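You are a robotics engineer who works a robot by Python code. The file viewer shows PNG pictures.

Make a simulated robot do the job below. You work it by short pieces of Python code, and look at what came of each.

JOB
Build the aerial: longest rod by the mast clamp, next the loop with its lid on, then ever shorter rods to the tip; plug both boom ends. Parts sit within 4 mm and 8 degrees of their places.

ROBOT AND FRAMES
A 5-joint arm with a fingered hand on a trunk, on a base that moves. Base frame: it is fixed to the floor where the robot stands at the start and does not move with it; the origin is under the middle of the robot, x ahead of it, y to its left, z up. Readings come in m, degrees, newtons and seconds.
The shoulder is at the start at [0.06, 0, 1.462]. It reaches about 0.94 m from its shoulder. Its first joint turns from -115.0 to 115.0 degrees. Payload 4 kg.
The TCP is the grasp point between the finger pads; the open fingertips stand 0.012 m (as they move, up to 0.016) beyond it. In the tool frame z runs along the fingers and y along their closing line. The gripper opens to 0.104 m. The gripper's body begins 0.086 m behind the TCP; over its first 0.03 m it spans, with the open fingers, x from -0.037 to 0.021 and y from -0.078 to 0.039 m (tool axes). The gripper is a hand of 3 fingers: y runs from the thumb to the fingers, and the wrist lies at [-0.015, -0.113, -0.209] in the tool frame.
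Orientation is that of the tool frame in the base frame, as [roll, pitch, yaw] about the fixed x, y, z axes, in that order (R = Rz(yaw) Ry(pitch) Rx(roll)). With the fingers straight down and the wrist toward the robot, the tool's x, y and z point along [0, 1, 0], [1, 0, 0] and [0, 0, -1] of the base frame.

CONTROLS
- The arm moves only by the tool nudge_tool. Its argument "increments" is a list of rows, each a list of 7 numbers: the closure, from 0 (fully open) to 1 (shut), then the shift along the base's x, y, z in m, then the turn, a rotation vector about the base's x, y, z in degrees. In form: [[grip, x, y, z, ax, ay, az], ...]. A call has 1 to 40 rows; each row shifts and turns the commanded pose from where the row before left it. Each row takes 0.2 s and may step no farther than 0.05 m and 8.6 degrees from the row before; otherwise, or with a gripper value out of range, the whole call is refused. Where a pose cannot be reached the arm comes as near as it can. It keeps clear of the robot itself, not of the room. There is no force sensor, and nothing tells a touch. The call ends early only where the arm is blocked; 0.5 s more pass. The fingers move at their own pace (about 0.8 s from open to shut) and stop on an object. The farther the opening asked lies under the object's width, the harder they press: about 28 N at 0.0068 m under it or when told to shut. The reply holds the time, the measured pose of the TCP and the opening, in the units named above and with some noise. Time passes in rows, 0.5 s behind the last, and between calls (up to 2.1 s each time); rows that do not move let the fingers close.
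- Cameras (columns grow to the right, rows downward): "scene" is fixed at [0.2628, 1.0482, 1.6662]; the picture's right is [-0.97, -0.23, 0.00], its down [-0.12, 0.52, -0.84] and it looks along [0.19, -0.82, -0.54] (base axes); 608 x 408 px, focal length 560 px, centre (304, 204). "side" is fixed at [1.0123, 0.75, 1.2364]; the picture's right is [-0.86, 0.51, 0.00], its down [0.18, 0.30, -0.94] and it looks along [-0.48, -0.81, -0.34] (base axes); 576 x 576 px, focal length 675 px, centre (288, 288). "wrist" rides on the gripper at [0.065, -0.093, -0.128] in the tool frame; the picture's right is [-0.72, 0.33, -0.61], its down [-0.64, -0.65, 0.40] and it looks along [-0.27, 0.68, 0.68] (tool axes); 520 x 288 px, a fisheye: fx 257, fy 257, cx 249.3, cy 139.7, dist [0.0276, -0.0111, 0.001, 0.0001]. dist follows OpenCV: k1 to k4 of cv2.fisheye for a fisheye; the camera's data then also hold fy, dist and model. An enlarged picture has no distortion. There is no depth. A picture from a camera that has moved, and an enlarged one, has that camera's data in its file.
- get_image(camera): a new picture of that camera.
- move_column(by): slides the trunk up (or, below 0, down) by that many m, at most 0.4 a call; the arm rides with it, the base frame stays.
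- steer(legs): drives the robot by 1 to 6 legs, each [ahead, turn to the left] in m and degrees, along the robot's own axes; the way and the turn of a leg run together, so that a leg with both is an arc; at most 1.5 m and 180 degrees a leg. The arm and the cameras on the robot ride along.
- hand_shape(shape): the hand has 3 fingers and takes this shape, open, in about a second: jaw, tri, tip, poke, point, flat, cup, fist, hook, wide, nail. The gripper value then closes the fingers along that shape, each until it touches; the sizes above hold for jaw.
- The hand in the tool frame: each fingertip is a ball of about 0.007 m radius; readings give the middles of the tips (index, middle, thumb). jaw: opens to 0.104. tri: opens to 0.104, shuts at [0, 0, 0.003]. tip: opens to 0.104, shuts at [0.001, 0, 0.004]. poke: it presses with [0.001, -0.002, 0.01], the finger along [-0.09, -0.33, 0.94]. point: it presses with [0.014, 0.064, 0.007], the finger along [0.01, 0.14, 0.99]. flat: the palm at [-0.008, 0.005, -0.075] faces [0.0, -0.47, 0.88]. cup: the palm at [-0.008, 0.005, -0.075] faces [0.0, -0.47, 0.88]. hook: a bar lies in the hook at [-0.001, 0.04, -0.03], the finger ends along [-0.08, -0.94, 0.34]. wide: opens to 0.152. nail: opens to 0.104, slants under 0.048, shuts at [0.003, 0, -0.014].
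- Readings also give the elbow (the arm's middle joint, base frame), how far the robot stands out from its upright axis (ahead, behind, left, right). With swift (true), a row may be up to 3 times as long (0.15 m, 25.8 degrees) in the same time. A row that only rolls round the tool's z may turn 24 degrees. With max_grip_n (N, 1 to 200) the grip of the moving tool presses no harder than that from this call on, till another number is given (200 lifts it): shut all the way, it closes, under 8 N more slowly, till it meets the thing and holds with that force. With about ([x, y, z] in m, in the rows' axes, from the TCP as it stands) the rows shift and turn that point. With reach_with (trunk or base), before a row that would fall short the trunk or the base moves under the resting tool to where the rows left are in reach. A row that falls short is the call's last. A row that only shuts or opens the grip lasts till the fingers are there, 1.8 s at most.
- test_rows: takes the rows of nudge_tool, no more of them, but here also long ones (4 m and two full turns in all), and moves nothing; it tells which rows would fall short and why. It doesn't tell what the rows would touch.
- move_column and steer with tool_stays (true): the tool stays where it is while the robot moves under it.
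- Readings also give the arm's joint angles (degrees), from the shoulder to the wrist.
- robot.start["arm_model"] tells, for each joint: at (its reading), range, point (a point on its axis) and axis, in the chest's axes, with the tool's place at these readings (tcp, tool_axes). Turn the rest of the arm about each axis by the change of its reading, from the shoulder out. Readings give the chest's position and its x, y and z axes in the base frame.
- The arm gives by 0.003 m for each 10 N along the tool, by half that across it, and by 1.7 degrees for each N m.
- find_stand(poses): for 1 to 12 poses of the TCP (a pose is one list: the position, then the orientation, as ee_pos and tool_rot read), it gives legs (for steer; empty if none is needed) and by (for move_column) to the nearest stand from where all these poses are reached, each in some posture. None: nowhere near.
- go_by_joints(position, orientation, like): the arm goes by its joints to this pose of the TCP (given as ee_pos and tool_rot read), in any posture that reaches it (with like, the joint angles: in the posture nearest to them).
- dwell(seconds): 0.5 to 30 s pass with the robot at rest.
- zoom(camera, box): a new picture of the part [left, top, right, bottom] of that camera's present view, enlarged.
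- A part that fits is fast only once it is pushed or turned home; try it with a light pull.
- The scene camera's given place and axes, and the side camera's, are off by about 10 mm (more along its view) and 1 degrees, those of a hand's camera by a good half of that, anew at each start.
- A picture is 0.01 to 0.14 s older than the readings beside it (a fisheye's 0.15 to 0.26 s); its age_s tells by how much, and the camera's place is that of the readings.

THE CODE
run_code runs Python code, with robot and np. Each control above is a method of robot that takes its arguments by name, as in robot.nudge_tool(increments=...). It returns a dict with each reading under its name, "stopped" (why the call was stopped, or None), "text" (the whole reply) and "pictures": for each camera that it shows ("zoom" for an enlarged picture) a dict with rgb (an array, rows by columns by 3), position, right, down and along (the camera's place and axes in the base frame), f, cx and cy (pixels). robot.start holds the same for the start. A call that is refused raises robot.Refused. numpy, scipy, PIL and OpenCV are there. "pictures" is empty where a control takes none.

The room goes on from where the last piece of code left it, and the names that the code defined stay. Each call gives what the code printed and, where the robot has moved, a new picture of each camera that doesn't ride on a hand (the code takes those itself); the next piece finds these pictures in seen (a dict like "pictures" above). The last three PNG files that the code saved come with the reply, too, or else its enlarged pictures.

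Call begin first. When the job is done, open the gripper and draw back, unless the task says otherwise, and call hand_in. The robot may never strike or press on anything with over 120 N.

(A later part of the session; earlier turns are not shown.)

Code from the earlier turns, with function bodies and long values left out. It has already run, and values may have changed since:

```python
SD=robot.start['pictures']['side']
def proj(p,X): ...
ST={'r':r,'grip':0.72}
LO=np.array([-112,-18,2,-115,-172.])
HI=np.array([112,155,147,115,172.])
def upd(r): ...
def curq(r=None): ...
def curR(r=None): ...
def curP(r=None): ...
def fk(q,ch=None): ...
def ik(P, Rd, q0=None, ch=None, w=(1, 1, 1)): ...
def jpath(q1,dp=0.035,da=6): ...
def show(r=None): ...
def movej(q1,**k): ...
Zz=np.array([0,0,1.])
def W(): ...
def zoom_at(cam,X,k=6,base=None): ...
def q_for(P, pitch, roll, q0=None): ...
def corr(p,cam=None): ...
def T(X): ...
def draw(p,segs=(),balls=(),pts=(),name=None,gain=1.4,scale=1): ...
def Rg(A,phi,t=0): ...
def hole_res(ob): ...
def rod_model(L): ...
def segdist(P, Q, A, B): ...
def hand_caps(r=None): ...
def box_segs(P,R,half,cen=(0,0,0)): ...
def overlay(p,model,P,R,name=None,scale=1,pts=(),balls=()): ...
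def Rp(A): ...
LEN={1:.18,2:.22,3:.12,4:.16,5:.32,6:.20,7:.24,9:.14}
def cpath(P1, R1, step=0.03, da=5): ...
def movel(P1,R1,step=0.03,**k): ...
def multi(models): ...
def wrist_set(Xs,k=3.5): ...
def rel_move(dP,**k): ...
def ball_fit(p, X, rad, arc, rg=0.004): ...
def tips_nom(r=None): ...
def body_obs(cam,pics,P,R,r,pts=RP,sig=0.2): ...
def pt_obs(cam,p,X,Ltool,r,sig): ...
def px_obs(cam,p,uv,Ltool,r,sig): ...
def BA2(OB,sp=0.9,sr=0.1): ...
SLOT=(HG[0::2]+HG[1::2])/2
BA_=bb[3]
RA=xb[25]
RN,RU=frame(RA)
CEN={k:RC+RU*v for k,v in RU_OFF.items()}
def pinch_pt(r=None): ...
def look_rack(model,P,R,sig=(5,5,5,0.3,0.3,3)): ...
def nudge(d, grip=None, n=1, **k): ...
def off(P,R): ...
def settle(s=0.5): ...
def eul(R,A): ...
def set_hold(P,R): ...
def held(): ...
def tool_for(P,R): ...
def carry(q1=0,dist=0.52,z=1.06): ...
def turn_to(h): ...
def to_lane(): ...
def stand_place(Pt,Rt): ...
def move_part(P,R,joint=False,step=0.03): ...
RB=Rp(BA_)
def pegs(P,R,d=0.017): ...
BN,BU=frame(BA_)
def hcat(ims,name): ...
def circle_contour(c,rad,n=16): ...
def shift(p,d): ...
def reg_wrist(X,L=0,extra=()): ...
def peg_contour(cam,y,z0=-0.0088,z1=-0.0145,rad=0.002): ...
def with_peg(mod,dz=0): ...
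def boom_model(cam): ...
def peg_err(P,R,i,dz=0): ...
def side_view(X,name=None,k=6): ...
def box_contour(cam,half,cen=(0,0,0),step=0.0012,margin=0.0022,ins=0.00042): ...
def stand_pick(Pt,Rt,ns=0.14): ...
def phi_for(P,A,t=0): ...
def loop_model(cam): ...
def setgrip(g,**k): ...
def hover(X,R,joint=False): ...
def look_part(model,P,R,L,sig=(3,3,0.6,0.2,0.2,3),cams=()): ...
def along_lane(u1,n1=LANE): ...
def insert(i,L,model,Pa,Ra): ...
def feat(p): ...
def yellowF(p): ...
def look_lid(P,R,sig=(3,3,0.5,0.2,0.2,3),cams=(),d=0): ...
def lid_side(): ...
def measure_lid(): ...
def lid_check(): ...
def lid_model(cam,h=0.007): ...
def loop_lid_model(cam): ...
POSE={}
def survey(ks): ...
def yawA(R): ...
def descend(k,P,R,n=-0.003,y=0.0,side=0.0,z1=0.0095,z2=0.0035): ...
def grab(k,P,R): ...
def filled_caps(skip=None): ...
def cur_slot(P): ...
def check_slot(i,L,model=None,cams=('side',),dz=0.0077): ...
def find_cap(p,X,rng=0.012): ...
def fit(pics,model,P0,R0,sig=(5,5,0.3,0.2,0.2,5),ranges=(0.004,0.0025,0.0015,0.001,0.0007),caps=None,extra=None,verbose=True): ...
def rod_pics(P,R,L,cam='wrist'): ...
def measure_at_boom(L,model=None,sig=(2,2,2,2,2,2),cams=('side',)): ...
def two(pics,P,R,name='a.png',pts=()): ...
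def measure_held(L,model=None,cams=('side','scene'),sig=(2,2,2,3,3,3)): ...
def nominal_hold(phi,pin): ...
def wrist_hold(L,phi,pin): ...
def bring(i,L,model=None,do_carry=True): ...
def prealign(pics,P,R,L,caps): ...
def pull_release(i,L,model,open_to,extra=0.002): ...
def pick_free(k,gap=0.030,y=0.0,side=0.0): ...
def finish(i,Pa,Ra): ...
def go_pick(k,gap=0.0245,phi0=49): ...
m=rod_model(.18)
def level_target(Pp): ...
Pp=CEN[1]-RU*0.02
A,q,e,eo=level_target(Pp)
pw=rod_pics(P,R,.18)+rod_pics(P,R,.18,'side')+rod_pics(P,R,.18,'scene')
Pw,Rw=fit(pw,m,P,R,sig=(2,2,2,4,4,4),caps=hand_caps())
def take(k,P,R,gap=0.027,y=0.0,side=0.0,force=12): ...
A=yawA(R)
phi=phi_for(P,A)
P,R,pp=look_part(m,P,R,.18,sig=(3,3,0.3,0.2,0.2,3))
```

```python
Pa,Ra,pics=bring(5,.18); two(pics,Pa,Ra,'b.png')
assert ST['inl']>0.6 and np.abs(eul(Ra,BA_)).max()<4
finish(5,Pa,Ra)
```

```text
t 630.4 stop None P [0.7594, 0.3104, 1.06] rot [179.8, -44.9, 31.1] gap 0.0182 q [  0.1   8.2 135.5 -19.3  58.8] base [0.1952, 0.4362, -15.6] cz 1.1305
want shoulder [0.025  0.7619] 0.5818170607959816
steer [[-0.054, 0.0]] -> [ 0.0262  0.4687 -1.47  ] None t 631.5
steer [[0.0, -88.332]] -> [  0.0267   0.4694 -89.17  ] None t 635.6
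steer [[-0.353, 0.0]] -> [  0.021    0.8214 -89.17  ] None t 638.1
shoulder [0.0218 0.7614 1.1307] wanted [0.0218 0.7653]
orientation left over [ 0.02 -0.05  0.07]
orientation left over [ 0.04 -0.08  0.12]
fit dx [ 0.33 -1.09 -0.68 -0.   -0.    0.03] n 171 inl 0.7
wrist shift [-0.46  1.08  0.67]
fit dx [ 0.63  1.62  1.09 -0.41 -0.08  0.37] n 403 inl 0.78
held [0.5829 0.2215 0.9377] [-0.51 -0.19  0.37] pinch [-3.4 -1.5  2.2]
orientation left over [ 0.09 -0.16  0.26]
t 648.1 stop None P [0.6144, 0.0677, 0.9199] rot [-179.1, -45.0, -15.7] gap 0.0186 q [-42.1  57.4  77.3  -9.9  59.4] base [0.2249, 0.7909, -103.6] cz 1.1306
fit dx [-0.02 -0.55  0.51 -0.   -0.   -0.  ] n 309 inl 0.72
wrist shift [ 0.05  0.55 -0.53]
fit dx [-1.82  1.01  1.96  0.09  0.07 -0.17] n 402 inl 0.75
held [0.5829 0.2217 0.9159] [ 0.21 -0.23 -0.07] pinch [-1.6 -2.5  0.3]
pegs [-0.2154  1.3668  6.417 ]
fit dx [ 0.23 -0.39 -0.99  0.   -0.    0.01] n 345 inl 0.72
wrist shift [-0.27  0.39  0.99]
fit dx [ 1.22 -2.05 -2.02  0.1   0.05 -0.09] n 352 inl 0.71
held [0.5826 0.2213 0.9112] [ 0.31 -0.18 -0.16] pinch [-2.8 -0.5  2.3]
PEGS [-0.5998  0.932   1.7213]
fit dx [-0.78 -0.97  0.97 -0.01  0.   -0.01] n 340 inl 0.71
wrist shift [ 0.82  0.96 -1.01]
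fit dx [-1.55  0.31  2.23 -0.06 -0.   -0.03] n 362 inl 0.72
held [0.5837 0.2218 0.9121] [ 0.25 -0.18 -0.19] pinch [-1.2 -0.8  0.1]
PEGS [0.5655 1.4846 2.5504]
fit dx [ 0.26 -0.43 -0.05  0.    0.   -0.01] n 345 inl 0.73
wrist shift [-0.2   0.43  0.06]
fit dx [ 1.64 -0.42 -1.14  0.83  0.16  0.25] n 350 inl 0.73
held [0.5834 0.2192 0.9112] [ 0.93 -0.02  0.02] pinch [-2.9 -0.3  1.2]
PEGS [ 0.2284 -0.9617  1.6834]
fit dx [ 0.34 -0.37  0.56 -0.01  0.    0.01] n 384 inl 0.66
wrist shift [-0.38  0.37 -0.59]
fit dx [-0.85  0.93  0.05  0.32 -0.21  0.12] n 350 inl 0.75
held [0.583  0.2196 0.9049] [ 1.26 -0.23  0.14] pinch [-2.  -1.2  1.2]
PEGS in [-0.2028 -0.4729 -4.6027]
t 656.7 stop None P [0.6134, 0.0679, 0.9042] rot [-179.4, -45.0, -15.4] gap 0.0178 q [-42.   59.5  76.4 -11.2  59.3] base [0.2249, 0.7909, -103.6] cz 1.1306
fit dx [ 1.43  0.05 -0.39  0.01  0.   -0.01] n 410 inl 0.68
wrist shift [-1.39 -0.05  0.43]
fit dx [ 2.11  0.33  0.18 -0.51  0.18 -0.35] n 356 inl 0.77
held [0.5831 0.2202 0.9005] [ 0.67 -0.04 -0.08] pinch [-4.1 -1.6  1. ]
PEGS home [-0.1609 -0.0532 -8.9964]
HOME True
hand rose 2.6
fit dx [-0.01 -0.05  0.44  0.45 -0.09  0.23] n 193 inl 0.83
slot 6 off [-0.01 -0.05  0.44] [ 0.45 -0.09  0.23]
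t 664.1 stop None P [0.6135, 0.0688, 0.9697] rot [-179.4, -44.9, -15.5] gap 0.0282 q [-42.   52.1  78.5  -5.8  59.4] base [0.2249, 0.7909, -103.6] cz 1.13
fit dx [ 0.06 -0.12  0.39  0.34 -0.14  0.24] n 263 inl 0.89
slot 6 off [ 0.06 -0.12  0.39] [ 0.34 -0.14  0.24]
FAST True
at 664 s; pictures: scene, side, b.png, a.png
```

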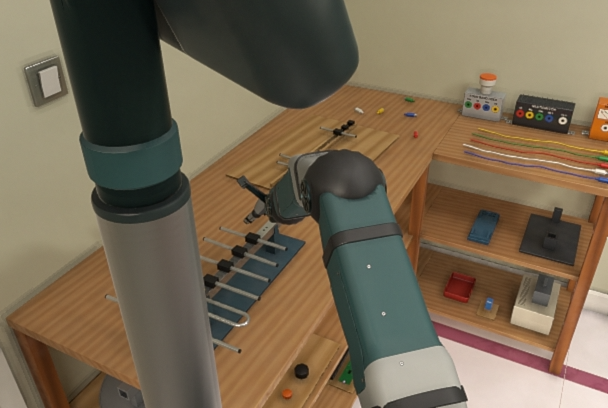

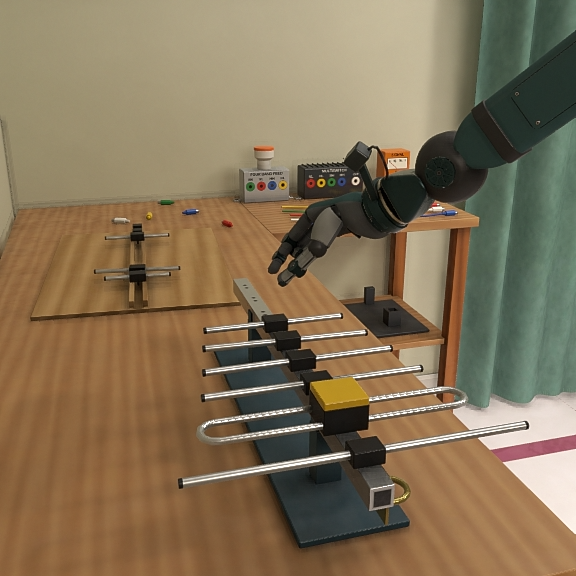

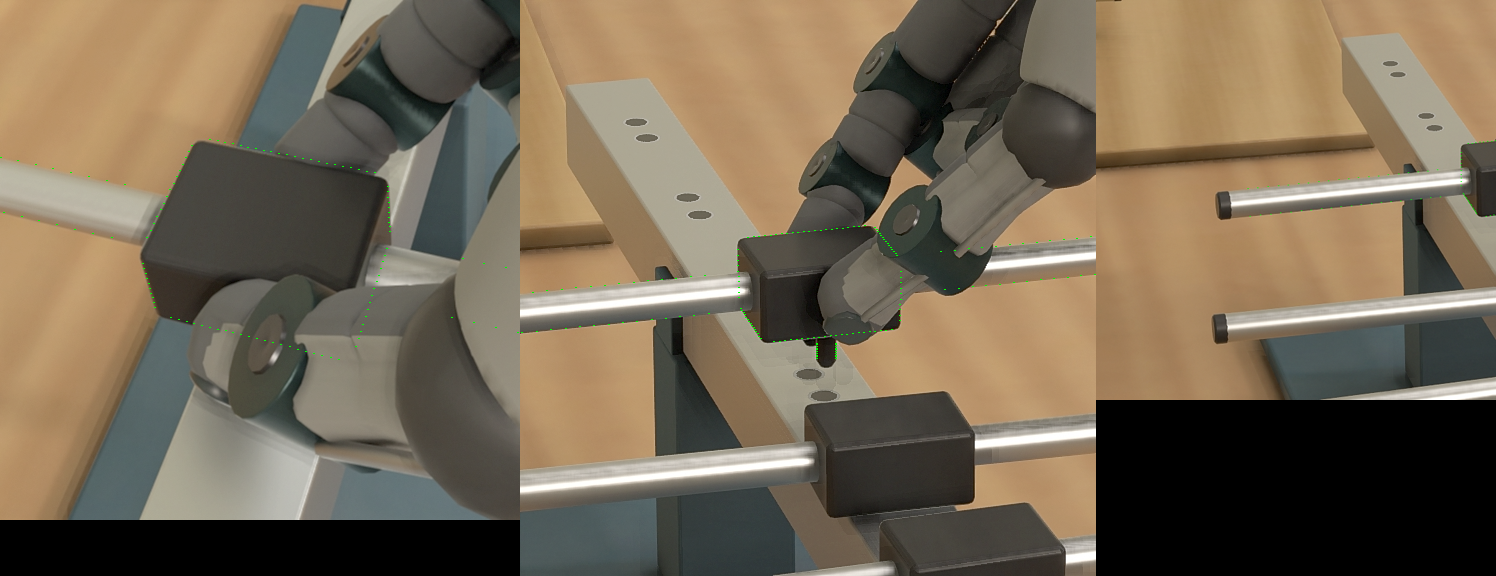

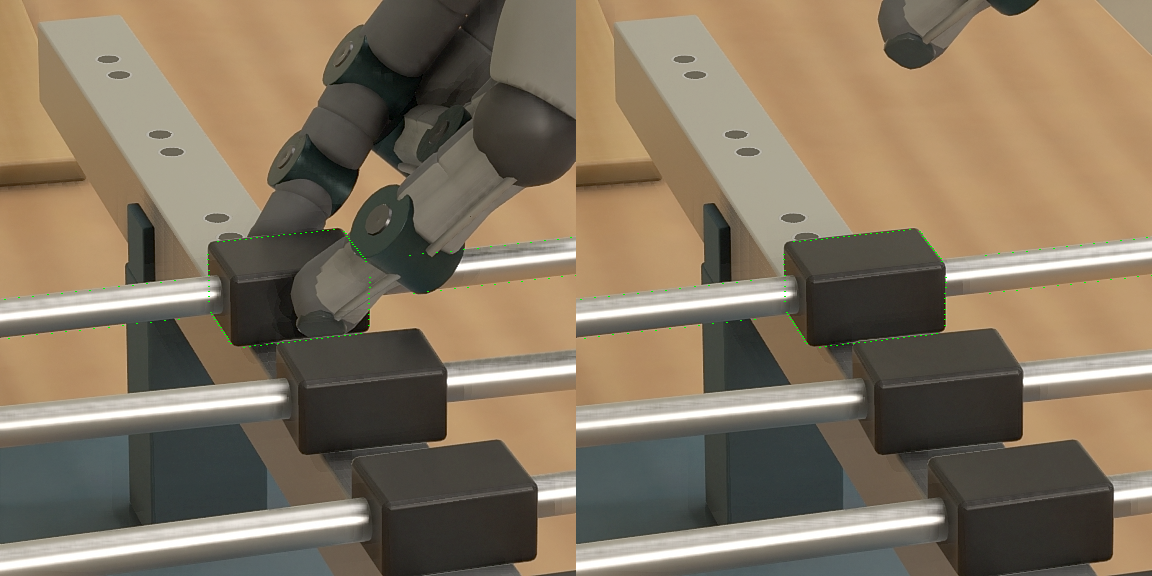

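```python
nudge([0,0,0.04],n=2); carry(); survey([3,4,9])
k=4; m=rod_model(LEN[k]); P,R,pp=go_pick(4,gap=0.028); assert ST['inl']>0.8
LP=lambda P,R: look_part(m,P,R,LEN[k],sig=(3,3,0.3,0.2,0.2,3))
nudge(R@(np.array([-0.003,-0.003,0.014])-off(P,R)),n=3); settle(0.6); P,R,pp=LP(P,R)
nudge(R@(np.array([-0.003,-0.003,0.009])-off(P,R)),n=3); settle(0.6); P,R,pp=LP(P,R)
nudge(-RU*0.004-Zz*0.003,n=4); settle(0.6); P,R,pp=LP(P-RU*0.002,R)
nudge(-RU*0.005-Zz*0.002,n=4); settle(0.6); P,R,pp=LP(P-RU*0.004,R)
hcat([overlay(p,m,P,R) for p in pp[:2]],'a.png')
```

```text
t 669.8 stop None P [0.1292, 0.2191, 1.0596] rot [-179.1, -45.0, -57.5] gap 0.0282 q [ -0.3   8.5 135.1 -18.7  59.5] base [0.2249, 0.7909, -103.6] cz 1.13
3 [ 0.1 -1.1 -0.1] [0.1  0.07 1.27]
4 [0.  2.6 0.1] [ 0.03  0.11 -4.03]
9 [ 0.1 -0.5 -0.1] [ 0.06  0.22 -0.75]
want shoulder [0.14   0.3513] 0.6428154707385154
steer [[0.471, 0.0]] -> [  0.0256   0.3477 -89.87  ] None t 672.9
steer [[0.0, 89.87]] -> [0.0256 0.3483 1.23  ] None t 677.0
steer [[0.054, 0.0]] -> [0.0819 0.3492 1.13  ] None t 678.2
shoulder [0.1418 0.3504 1.1318]
phi 50.42925658287084
[-0.0383  0.0792 -0.148 ]
t 685.8 stop None P [0.6247, -0.4386, 0.8529] rot [179.3, -50.5, -19.2] gap 0.0282 q [50.9 77.8 50.8 -8.3 63.3] base [0.1651, 0.3148, -13.3] cz 1.1294
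fit dx [-0.32 -0.65 -0.02 -0.01 -0.   -0.24] n 126 inl 0.93
part [ 0.6303 -0.4395  0.8279] [ 0.02  0.1  -4.27] pinch [-2.08 -1.17 22.17] tool y in part [ 0.055 -0.998  0.008]
fit dx [ 0.74 -0.53 -0.08 -0.01  0.    0.2 ] n 166 inl 0.96
part [ 0.6308 -0.4403  0.8278] [ 0.01  0.11 -4.07] pinch [-5.7  -1.53 13.94] tool y in part [ 0.049 -0.999  0.009]
fit dx [ 0.37  0.99 -0.08 -0.01  0.    0.73] n 159 inl 0.98
part [ 0.6315 -0.4395  0.8277] [-0.    0.11 -3.35] pinch [-2.22 -5.07  9.43] tool y in part [ 0.039 -0.999  0.007]
fit dx [-1.09 -1.66 -0.08 -0.01  0.01  2.68] n 158 inl 0.88
part [ 0.6292 -0.4425  0.8276] [-0.01  0.12 -0.67] pinch [-2.27 -4.68  7.11] tool y in part [-0.011 -1.     0.007]
fit dx [ 1.92 -1.56 -0.06 -0.01  0.01  2.95] n 171 inl 0.98
part [ 0.6292 -0.4484  0.8276] [-0.01  0.13  2.28] pinch [-2.77 -3.71  5.56] tool y in part [-0.064 -0.998  0.009]
at 692 s; pictures: scene, side, a.png
```

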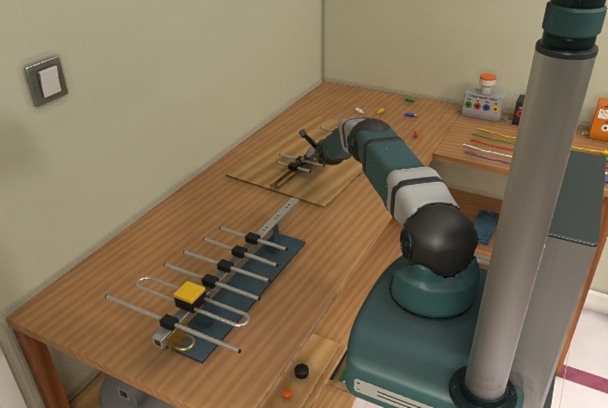

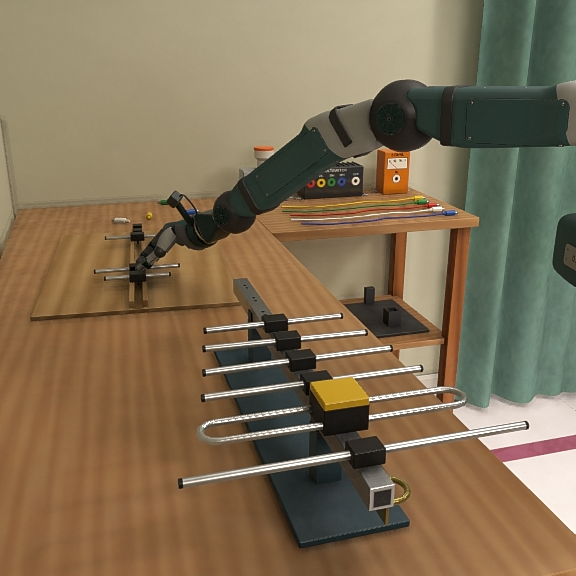

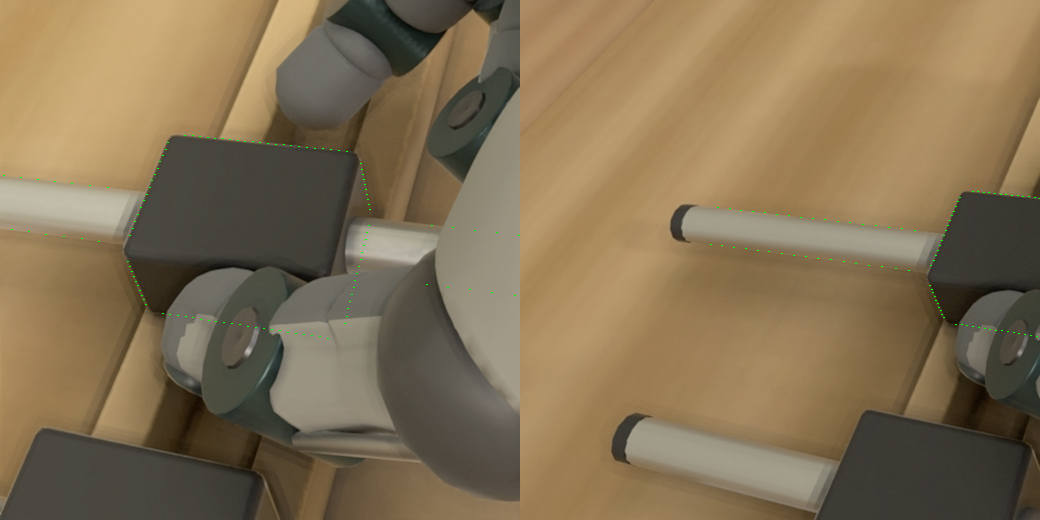

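```python
setgrip(1-0.0265/0.104,max_grip_n=12)
nudge(RU*0.003+Zz*0.008,n=2)
A=yawA(R); phi=phi_for(P,A); print(A,phi); phi=max(phi,45.5)
print(hover(P+Zz*0.014-RN*0.001,Rg(A,phi))); settle(0.7)
P,R,pp=LP(P,R); take(4,P,R,y=-0.0005)
Pa,Ra,pics=bring(6,.16); two(pics,Pa,Ra)
```

```text
16.36415504205851 42.84269613343679
[-0.2871  0.5982 -0.9706]
fit dx [ 0.1  -0.53 -0.02 -0.   -0.01  0.32] n 136 inl 0.99
part [ 0.6292 -0.449   0.8275] [-0.01  0.12  2.6 ] pinch [-0.56 -0.17 13.88] tool y in part [-0.021 -1.     0.01 ]
fit dx [-0.54  0.03 -0.05 -0.   -0.    0.12] n 146 inl 1.0
part [ 0.6287 -0.4488  0.8275] [-0.01  0.12  2.73] pinch [-1.11  0.01 10.14] tool y in part [-0.024 -1.     0.01 ]
fit dx [ 0.47 -0.48 -0.05 -0.    0.   -0.09] n 157 inl 0.98
part [ 0.629  -0.4494  0.8274] [-0.02  0.12  2.64] pinch [-1.63  0.36  2.49] tool y in part [-0.022 -1.     0.01 ]
t 703.7 stop None P [0.6252, -0.4479, 0.9131] rot [179.2, -45.0, -16.7] gap 0.0178 q [51.2 72.4 48.3  3.3 58.4] base [0.1651, 0.3148, -13.3] cz 1.1294
fit dx [-3.34 -1.07 -1.21 -0.06  0.47  0.82] n 145 inl 0.85
in hand [0.7 0.1 3.7] [-0.1  0.5  0.8]
t 710.9 stop None P [0.7384, 0.2223, 1.0621] rot [179.4, -45.0, 34.3] gap 0.0185 q [ -0.1   8.5 134.8 -19.2  58.7] base [0.1651, 0.3148, -13.3] cz 1.1294
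want shoulder [0.025  0.7121] 0.5866077066928599
steer [[-0.055, 0.0]] -> [0.0247 0.3492 1.33  ] None t 712.1
steer [[0.0, -91.375]] -> [  0.0252   0.349  -91.47  ] None t 716.3
steer [[-0.423, 0.0]] -> [  0.0366   0.7742 -91.57  ] None t 718.8
steer [[0.013, 0.0]] -> [  0.0373   0.7615 -91.77  ] None t 720.0
shoulder [0.0355 0.7015 1.1301] wanted [0.035  0.7013]
orientation left over [-0.01  0.01 -0.02]
orientation left over [-0.03  0.05 -0.08]
fit dx [ 0.12  0.03 -0.01 -0.   -0.    0.01] n 103 inl 0.82
wrist shift [-0.16 -0.03  0.01]
fit dx [ 2.09  1.94  1.98  0.65 -1.18  1.38] n 444 inl 0.85
held [0.5854 0.1674 0.9422] [ 0.28 -1.4   1.5 ] pinch [-1.4 -1.8  1.8]
orientation left over [ 0.42 -0.8   1.3 ]
t 729.2 stop None P [0.6011, 0.0149, 0.9183] rot [-179.8, -44.9, -15.3] gap 0.0168 q [-44.1  56.1  80.6 -12.1  59.1] base [0.226, 0.7284, -106.2] cz 1.1301
fit dx [ 0.97 -1.35 -0.3  -0.   -0.    0.03] n 267 inl 0.74
wrist shift [-1.15  1.35  0.28]
fit dx [ 1.58 -2.17  0.76  0.08 -0.15  0.55] n 409 inl 0.83
held [0.5835 0.1653 0.9144] [ 0.81 -0.78  1.96] pinch [-3.   0.4  1. ]
pegs [0.4066 0.1144 4.9087]
at 729 s; pictures: scene, side, b.png, a.png
```

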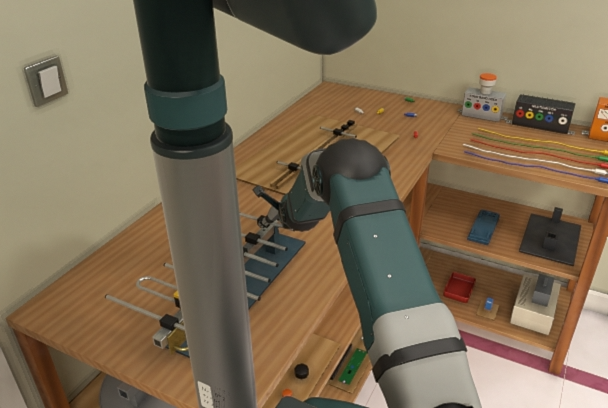

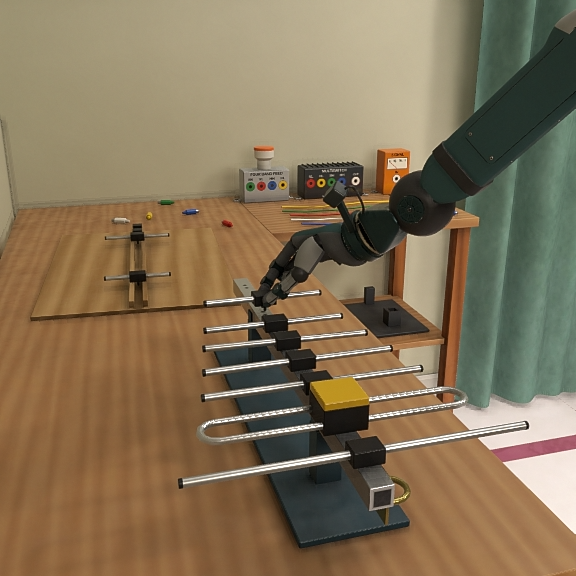

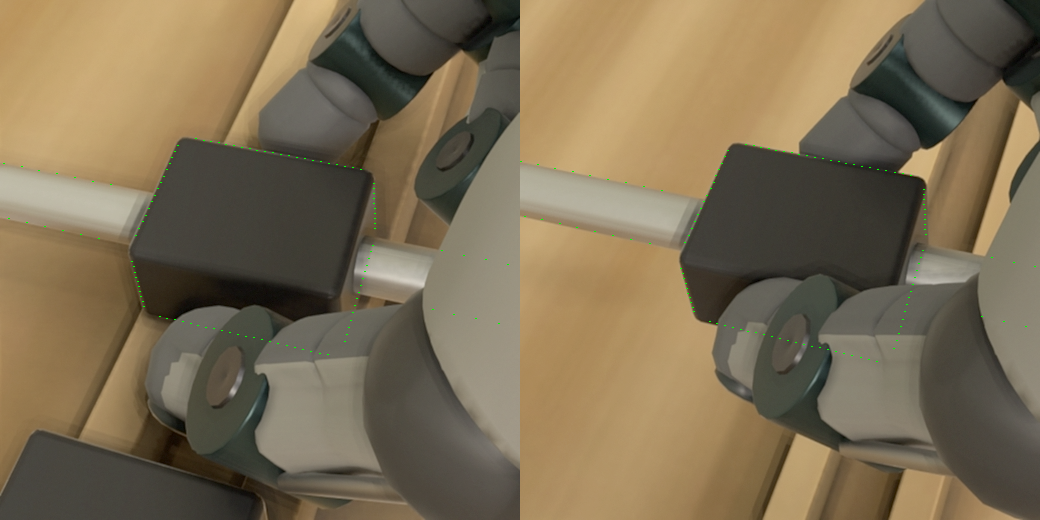

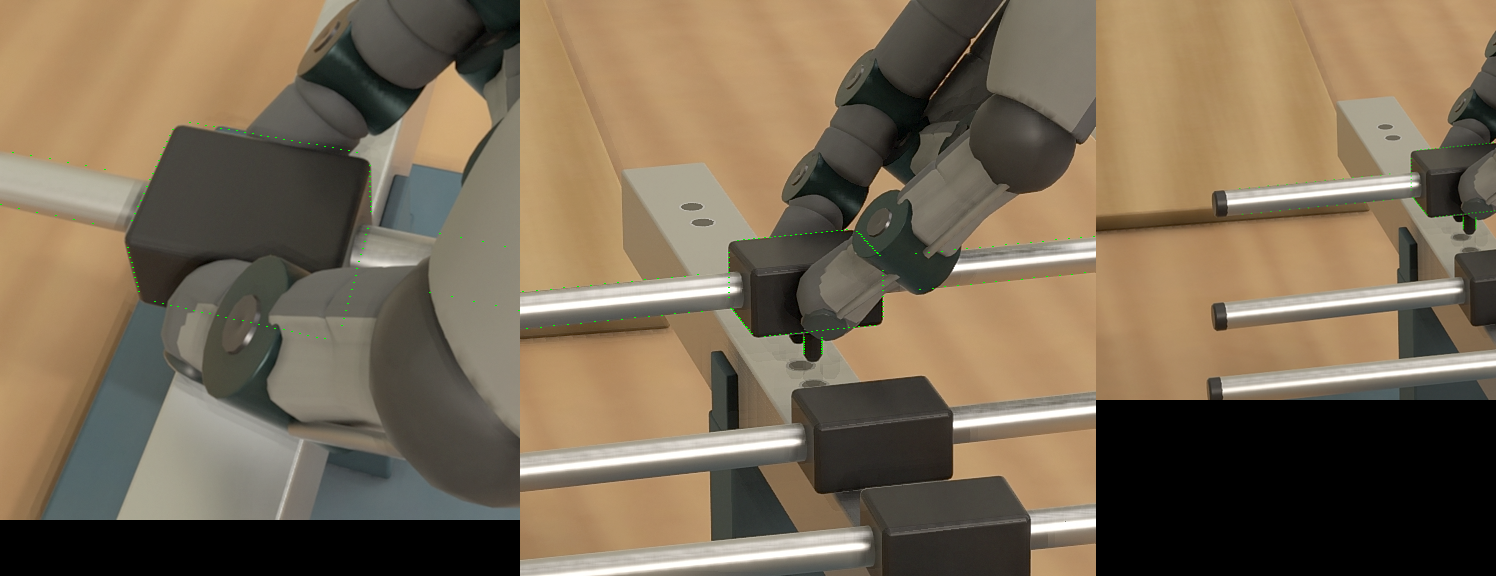

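```python
finish(6,Pa,Ra)
```

```text
fit dx [ 1.13 -0.31  0.06 -0.01 -0.    0.03] n 288 inl 0.75
wrist shift [-1.3   0.31 -0.11]
fit dx [ 0.15  2.79  0.52  0.1   0.03 -0.16] n 400 inl 0.79
held [0.583  0.1649 0.9119] [ 0.91 -0.74  1.8 ] pinch [-3.1 -2.4  0.5]
PEGS [-0.0818 -0.2813  2.3759]
fit dx [ 0.54 -2.04  0.35 -0.01 -0.    0.02] n 310 inl 0.78
wrist shift [-0.63  2.03 -0.38]
fit dx [-1.84 -1.96  1.27  2.18  1.39 -3.38] n 299 inl 0.6
held [0.5821 0.1649 0.9057] [ 3.09  0.76 -1.63] pinch [-1.2 -0.6 -0.8]
PEGS in [-1.3963  0.4108 -3.7662]
t 734.6 stop None P [0.6019, 0.0136, 0.9035] rot [-179.7, -45.0, -15.4] gap 0.0168 q [-44.1  58.   79.8 -13.3  59.1] base [0.226, 0.7284, -106.2] cz 1.1301
fit dx [ 0.29 -0.48 -0.43 -0.   -0.    0.01] n 311 inl 0.81
wrist shift [-0.37  0.48  0.41]
fit dx [-0.59  0.83 -1.33 -2.46 -0.55  2.42] n 354 inl 0.73
held [0.583  0.165  0.9002] [0.72 0.03 0.84] pinch [-0.7 -1.4  0.5]
PEGS home [-0.2698 -0.1952 -9.2574]
HOME True
hand rose 2.4
fit dx [-0.06 -0.05  0.44  0.27  0.04  0.84] n 214 inl 0.86
slot 7 off [-0.06 -0.05  0.44] [0.27 0.04 0.84]
t 742.3 stop None P [0.6014, 0.0124, 0.967] rot [-179.6, -44.9, -15.5] gap 0.0286 q [-44.   50.8  81.4  -7.7  59. ] base [0.226, 0.7284, -106.2] cz 1.1301
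fit dx [ 0.04 -0.13  0.4   0.17 -0.03  0.99] n 281 inl 0.89
slot 7 off [ 0.04 -0.13  0.4 ] [ 0.17 -0.03  0.99]
FAST True
at 742 s; pictures: scene, side, a.png
```

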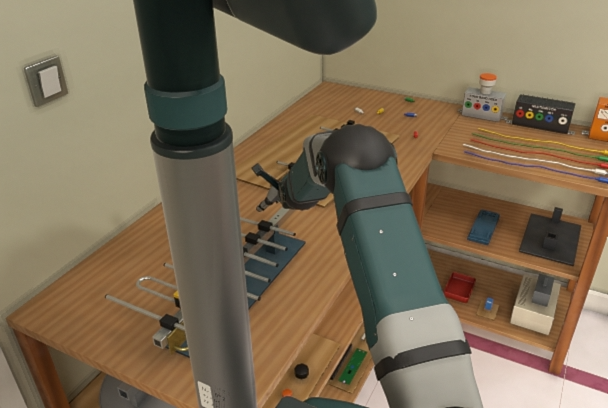

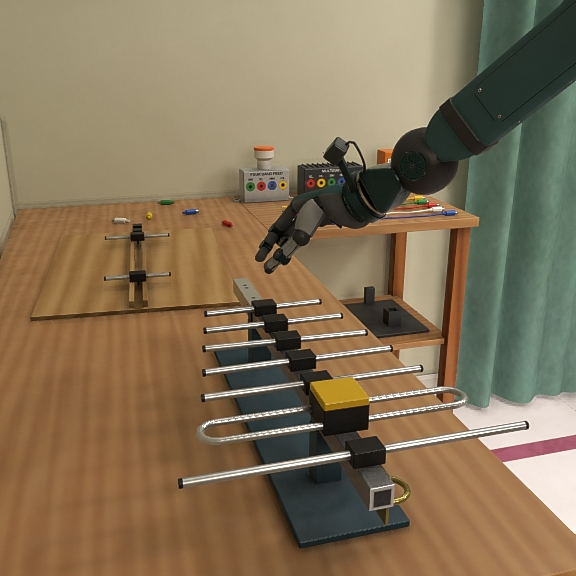

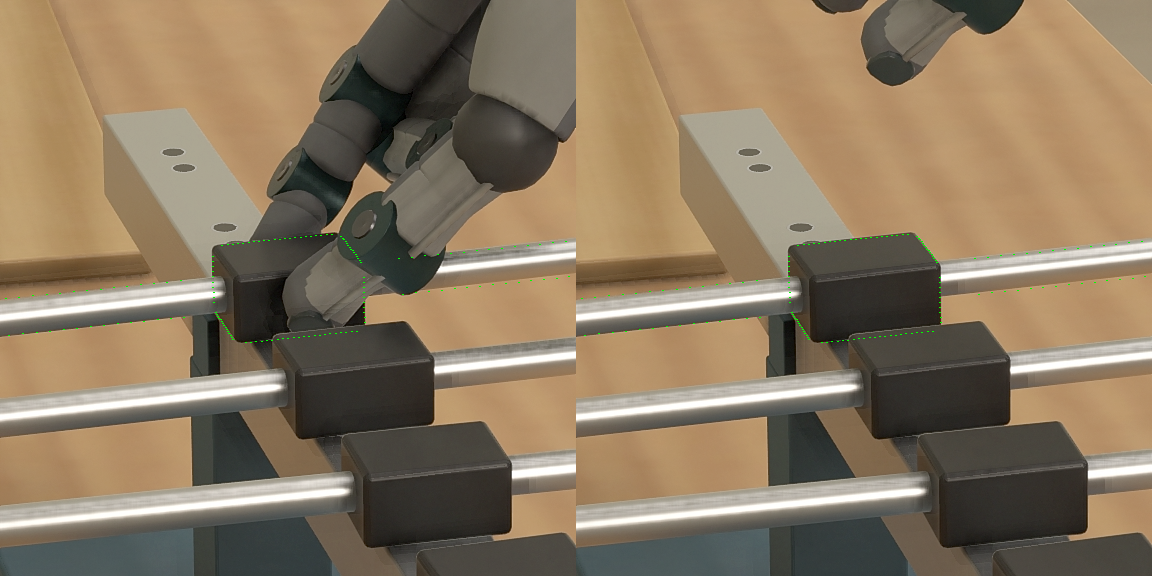

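```python
nudge([0,0,0.04],n=2); carry(); survey([3,9])
P,R,pp=go_pick(9,gap=0.027,phi0=48); assert ST['inl']>0.8
take(9,P,R,y=0.0005)
Pa,Ra,pics=bring(7,.14); two(pics,Pa,Ra)
```

```text
t 749.0 stop None P [0.1007, 0.1639, 1.0592] rot [-179.7, -45.2, -59.7] gap 0.0286 q [  0.1   8.3 135.5 -19.4  59.3] base [0.226, 0.7284, -106.2] cz 1.1301
3 [ 0. -1. -0.] [0.12 0.08 1.3 ]
9 [ 0.1 -0.6 -0.1] [ 0.07  0.24 -0.8 ]
want shoulder [0.14   0.1052] 0.6304607219854592
steer [[0.394, 0.0]] -> [  0.0256   0.3659 -91.27  ] None t 751.5
steer [[0.0, 1.134]] -> [  0.026    0.3641 -90.27  ] None t 752.2
steer [[0.259, 0.0]] -> [  0.0239   0.101  -90.37  ] None t 754.4
steer [[0.0, 90.37]] -> [0.023  0.1011 0.53  ] None t 758.5
steer [[0.057, 0.0]] -> [0.0825 0.1034 0.73  ] None t 759.7
shoulder [0.1425 0.1042 1.1306]
phi 48.28762809737955
[-0.0074  0.0157 -0.0274]
t 767.7 stop None P [0.5474, -0.6661, 0.8509] rot [-179.9, -48.3, -19.6] gap 0.0269 q [51.1 74.3 57.5 -9.6 61.8] base [0.1007, 0.0807, -13.7] cz 1.1312
fit dx [-0.23  0.67 -0.03 -0.01 -0.01  0.5 ] n 100 inl 0.98
part [ 0.5539 -0.6668  0.8277] [ 0.07  0.24 -0.31] pinch [-3.07 -1.39 20.23] tool y in part [-0.01 -1.   -0.  ]
fit dx [ 1.14  0.52 -0.07 -0.01 -0.    0.11] n 118 inl 0.91
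part [ 0.5551 -0.6667  0.8276] [ 0.06  0.24 -0.2 ] pinch [-3.73  1.41 11.5 ] tool y in part [-0.01 -1.   -0.  ]
fit dx [-1.84 -0.74 -0.06 -0.01 -0.01 -0.31] n 106 inl 0.85
part [ 0.5531 -0.6668  0.8275] [ 0.06  0.23 -0.51] pinch [2.3  0.51 4.68] tool y in part [-0.003 -1.    -0.   ]
fit dx [ 0.49  0.32 -0.06 -0.01 -0.    0.24] n 113 inl 0.98
part [ 0.5537 -0.6667  0.8275] [ 0.05  0.22 -0.27] pinch [1.   0.42 1.04] tool y in part [-0.007 -1.    -0.   ]
t 778.3 stop None P [0.5507, -0.6664, 0.9123] rot [-179.9, -48.4, -19.5] gap 0.0182 q [50.8 66.9 61.3 -6.  62. ] base [0.1007, 0.0807, -13.7] cz 1.1312
fit dx [ 0.42  0.52 -0.6  -0.13  0.22  0.7 ] n 118 inl 0.98
in hand [-0.4 -1.5  1.6] [-0.1  0.2  0.7]
t 784.8 stop None P [0.675, -0.0234, 1.0598] rot [-180.0, -48.4, 31.3] gap 0.0182 q [  0.2   9.  136.6 -23.6  61.9] base [0.1007, 0.0807, -13.7] cz 1.1312
want shoulder [0.025  0.6233] 0.5576459771473509
steer [[-0.056, 0.0]] -> [0.0249 0.1017 0.73  ] None t 786.0
steer [[0.0, -90.736]] -> [  0.0252   0.1026 -89.47  ] None t 790.1
steer [[-0.581, 0.0]] -> [  0.023    0.6838 -89.77  ] None t 793.3
shoulder [0.0233 0.6238 1.1306] wanted [0.0233 0.6251]
orientation left over [ 0.01 -0.02  0.04]
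orientation left over [ 0.01 -0.02  0.03]
fit dx [-0.49 -0.73  0.5  -0.   -0.    0.  ] n 99 inl 0.84
wrist shift [ 0.49  0.73 -0.52]
fit dx [-1.15 -2.13  2.55  0.5   0.05  0.99] n 338 inl 0.8
held [0.5817 0.108  0.9407] [ 0.5  -0.14  0.92] pinch [ 0.7  0.6 -0.9]
orientation left over [ 0.33 -0.56  1.05]
t 803.4 stop None P [0.5914, -0.038, 0.9177] rot [-179.5, -48.8, -15.4] gap 0.0182 q [-44.3  55.6  84.3 -18.   62.4] base [0.194, 0.6569, -104.2] cz 1.1311
fit dx [-0.69  0.69 -0.32  0.   -0.   -0.  ] n 99 inl 0.74
wrist shift [ 0.69 -0.69  0.33]
fit dx [-1.4   1.82 -2.2  -0.2  -0.07  0.35] n 333 inl 0.82
held [0.5842 0.1111 0.9138] [ 0.49 -0.31  1.39] pinch [ 2.1 -1.3  1.3]
pegs [0.9356 0.799  4.2835]
at 803 s; pictures: scene, side, b.png, a.png
```

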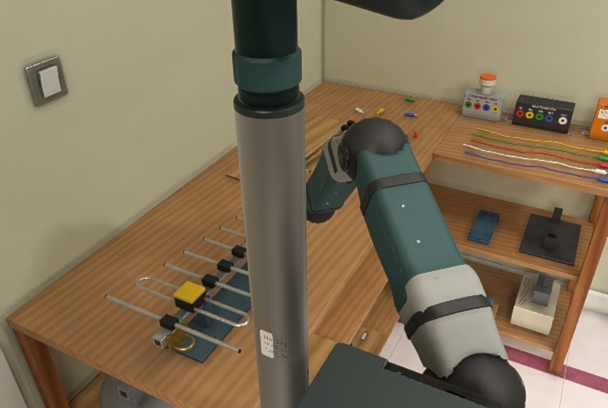

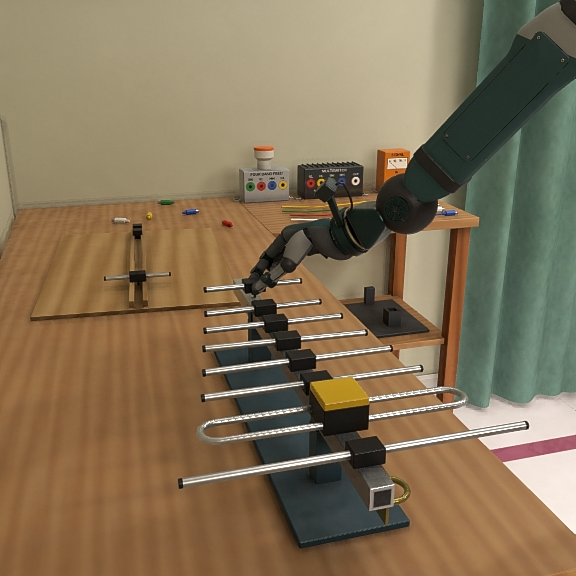

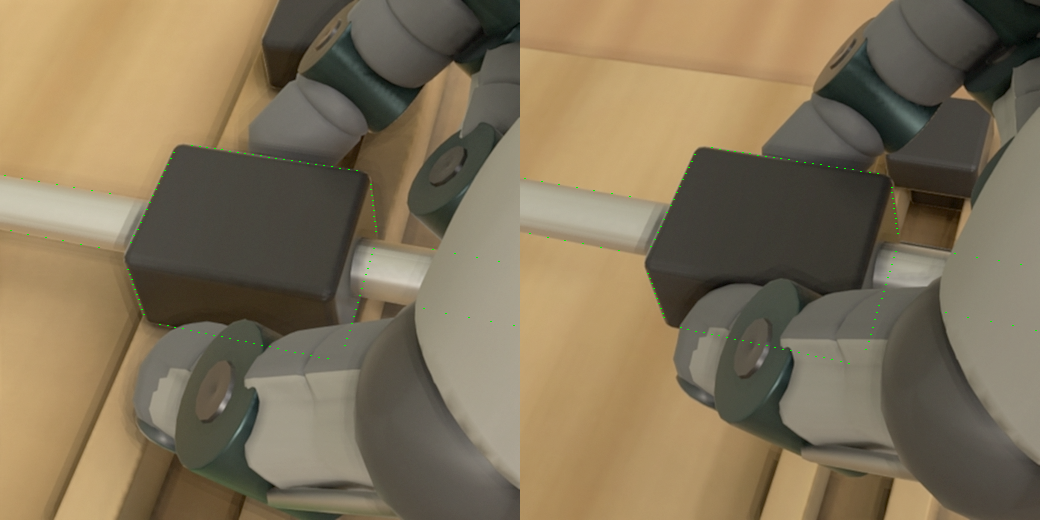

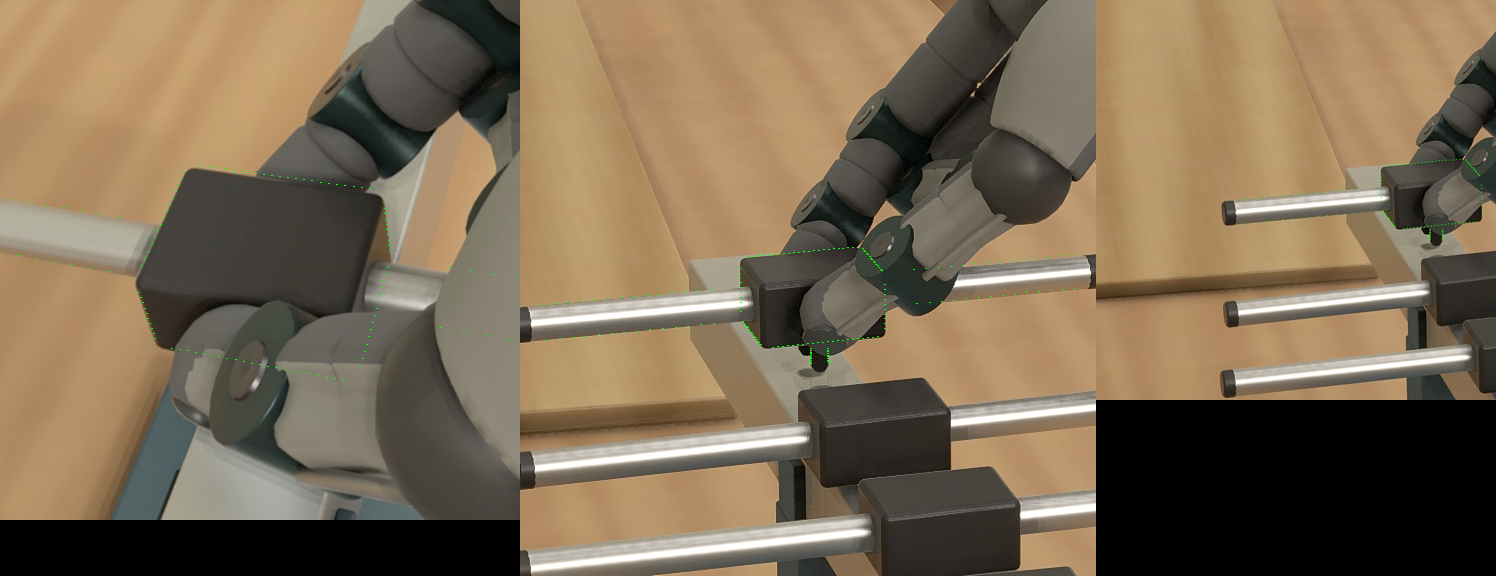

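```python
def reg_wrist(X,L=0,extra=()):
    w=corr(W()); pics=[]
    for s in (0.045,-0.045,-0.09):
        Y=X+BU*s; Y[2]=SLOT[0,2]+(0.008 if s>0 else 0); u,v=proj(w,Y)
        if 0<u<520 and 0<v<320: pics.append(zoom_at('wrist',Y,4.5,w))
    caps=hand_caps()
    if L:
        P,R=held(); caps+=[(P-R[:,0]*0.008,P+R[:,0]*0.008,0.017 if L!=.27 else 0.034),(P-R[:,0]*0.06,P+R[:,0]*0.06,0.007)]
    P,R=fit(pics,boom_model,SLOT[0],RB,sig=(1.2,1.2,1.2,0.01,0.01,0.01),ranges=(0.0025,0.0015,0.001,0.0007),caps=caps)
    d=SLOT[0]-P+(RB-R)@(RB.T@(X-SLOT[0])); print('wrist shift',(T(d)*1000).round(2)); ST['regpics']=(pics,P,R); return d
Pa,Ra,pics=measure_at_boom(.14); print(peg_err(Pa,Ra,7)*1000)
rp,P_,R_=ST['regpics']; hcat([overlay(p,boom_model,P_,R_) for p in rp],'c.png')
finish(7,Pa,Ra)
```

```text
fit dx [-0.6   0.65 -0.35  0.   -0.   -0.  ] n 107 inl 0.64
wrist shift [ 0.6  -0.65  0.35]
fit dx [ 0.06  0.02 -0.06  0.07 -0.07 -0.14] n 349 inl 0.79
held [0.5841 0.1111 0.9137] [ 0.56 -0.38  1.26] pinch [ 2.  -1.3  1.3]
[0.9259 0.8805 4.242 ]
fit dx [ 1.    1.14 -0.05 -0.   -0.    0.  ] n 125 inl 0.58
wrist shift [-1.01 -1.14  0.05]
fit dx [ 1.88  0.59  1.46 -1.35 -0.24  2.26] n 321 inl 0.79
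held [0.5838 0.1107 0.912 ] [-0.8  -0.52  3.51] pinch [ 0.1 -1.9 -0.2]
PEGS [0.6436 0.0483 2.5123]
fit dx [ 0.59 -0.32  1.73 -0.    0.    0.  ] n 164 inl 0.7
wrist shift [-0.6   0.31 -1.74]
fit dx [-0.06 -1.65  1.53  0.52  0.82 -0.69] n 307 inl 0.78
held [0.5833 0.1103 0.9051] [-0.28  0.29  2.82] pinch [ 0.2 -0.2 -1.7]
PEGS in [-0.1326 -0.2373 -4.4285]
t 808.6 stop None P [0.5889, -0.0385, 0.9015] rot [-179.7, -48.8, -15.4] gap 0.0183 q [-44.2  57.5  83.7 -19.3  62.4] base [0.194, 0.6569, -104.2] cz 1.1311
fit dx [ 0.94  0.12  0.89 -0.    0.    0.  ] n 199 inl 0.7
wrist shift [-0.96 -0.12 -0.9 ]
fit dx [ 1.13  0.5   0.9   0.71 -0.26 -0.85] n 323 inl 0.77
held [0.5833 0.1101 0.9002] [ 0.29 -0.06  1.82] pinch [-0.9 -0.8 -2.6]
PEGS home [-0.0343 -0.2472 -9.2912]
HOME True
hand rose 6.0
fit dx [ 0.25 -0.14  2.49  0.45  1.44  1.86] n 188 inl 0.87
slot 8 off [ 0.25 -0.14  2.49] [0.47 1.43 1.87]
CAME UP
FAST False
at 813 s; pictures: scene, side, c.png, a.png
```

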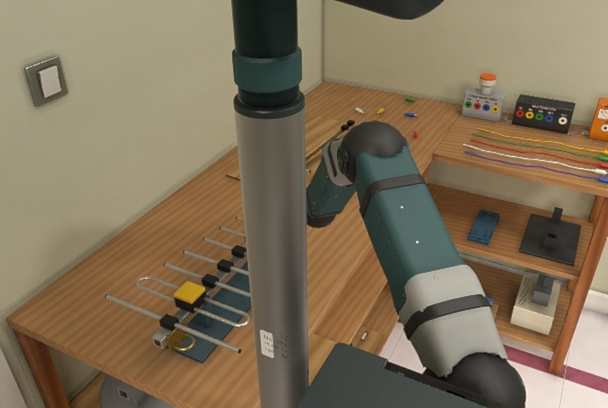

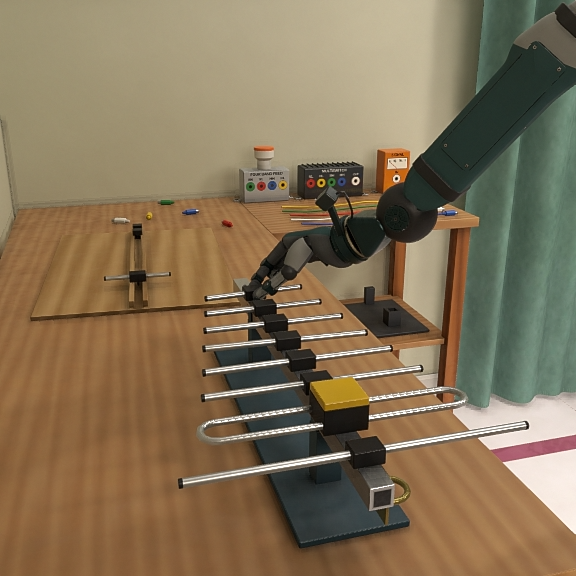

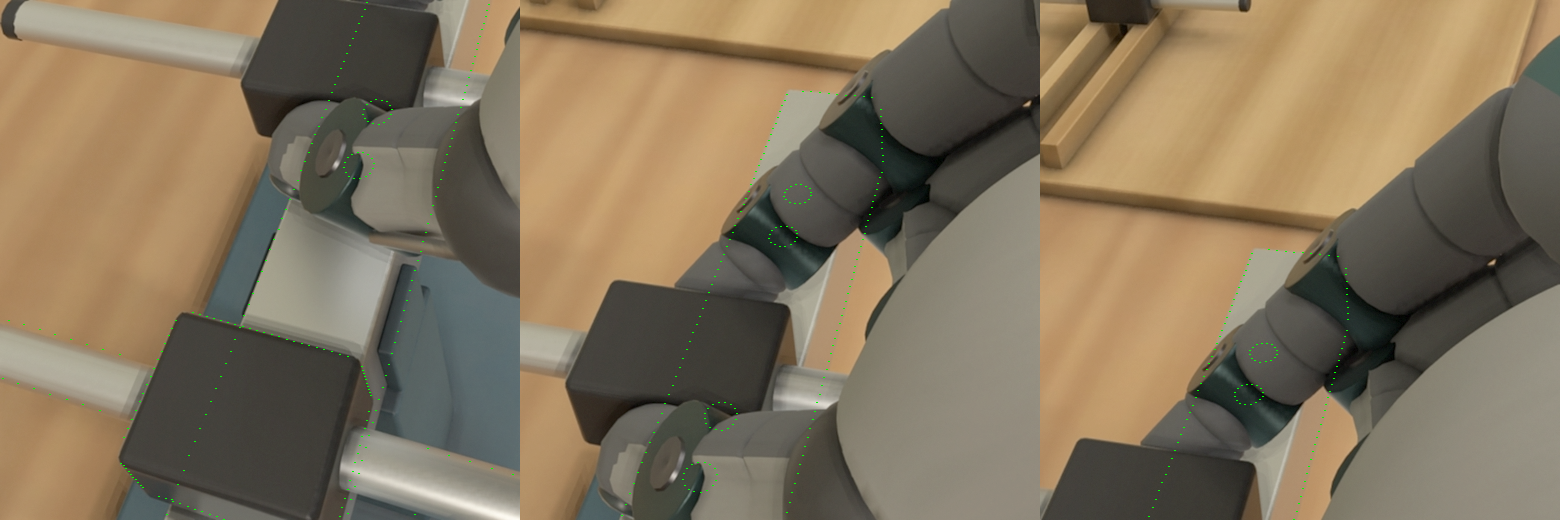

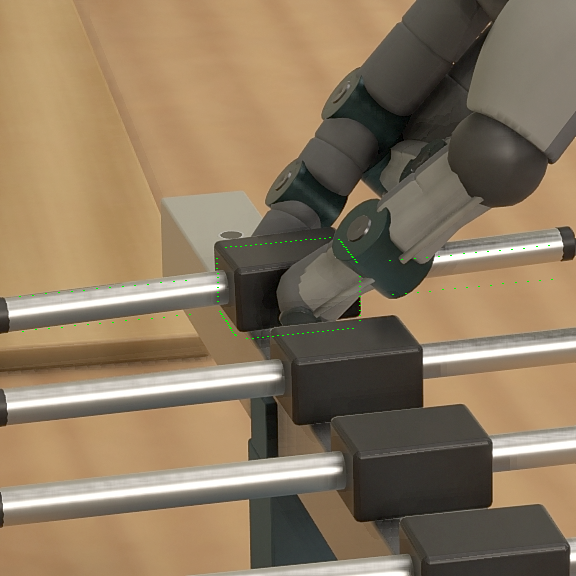

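```python
nudge([0,0,-0.004],n=4); settle(0.5)
setgrip(0.72); nudge([0,0,0.07],n=4); settle(0.5); show()
Pa,Ra,pp=check_slot(7,.14)
r=upd(robot.hand_shape(shape='poke')); print(r['fingertips'],r['finger_gap'])
POKE=np.array([0.001,-0.002,0.010])
def poke_pt(): return curP()+curR()@POKE
def poke_to(X,pitch=132,roll=0,joint=False):
    q=curq()
    for _ in range(3):
        R=fk(q)[1]; q,e=q_for(X-R@POKE,pitch,roll,q0=q)
    assert e<1 and (q>LO).all() and (q<HI).all(),(q,e)
    if joint:
        ps=jpath(q); assert min(p[2] for p,_ in ps)>min(X[2],curP()[2])-0.012; movej(q)
    else: P,R,_=fk(q); movel(P+fk(curq())[0]-curP(),R)
poke_to(SLOT[7]+Zz*0.085,joint=True); poke_to(SLOT[7]+Zz*0.028); settle(0.6); show(); print(ST['r']['fingertips'],ST['r']['finger_gap'],T(poke_pt()-SLOT[7])*1000)
z=zoom_at('side',SLOT[7]+Zz*0.04,4,corr(SD)); zw=zoom_at('wrist',SLOT[7]+Zz*0.016,4,corr(W()))
hcat([draw(z,pts=[poke_pt(),SLOT[7]+Zz*0.016]),draw(zw,pts=[poke_pt(),SLOT[7]+Zz*0.016])],'a.png')
```

```text
t 817.7 stop None P [0.5902, -0.0376, 0.9733] rot [-179.6, -48.9, -15.3] gap 0.0272 q [-44.3  49.1  86.2 -13.4  62.5] base [0.1875, 0.6542, -104.2] cz 1.1311
fit dx [-0.03 -0.12 -0.08  0.17 -0.16  1.63] n 311 inl 0.9
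slot 8 off [-0.03 -0.12 -0.08] [ 0.16 -0.16  1.63]
[[0.0019, 0.0043, 0.0047], [-0.0088, -0.0026, -0.0414], [0.0125, 0.0016, -0.036]] 0.0001
t 823.3 stop None P [0.59, -0.0386, 0.9318] rot [168.9, 0.0, 31.9] gap 0.0001 q [-46.1  54.6  72.    5.2   0. ] base [0.1875, 0.6542, -104.2] cz 1.1311
[[0.0033, 0.0005, 0.003], [-0.0092, -0.0041, -0.0465], [0.0051, -0.0028, -0.0411]] 0.0001 [-1.6441 -0.0315 29.0994]
at 823 s; pictures: scene, side, a.png
```

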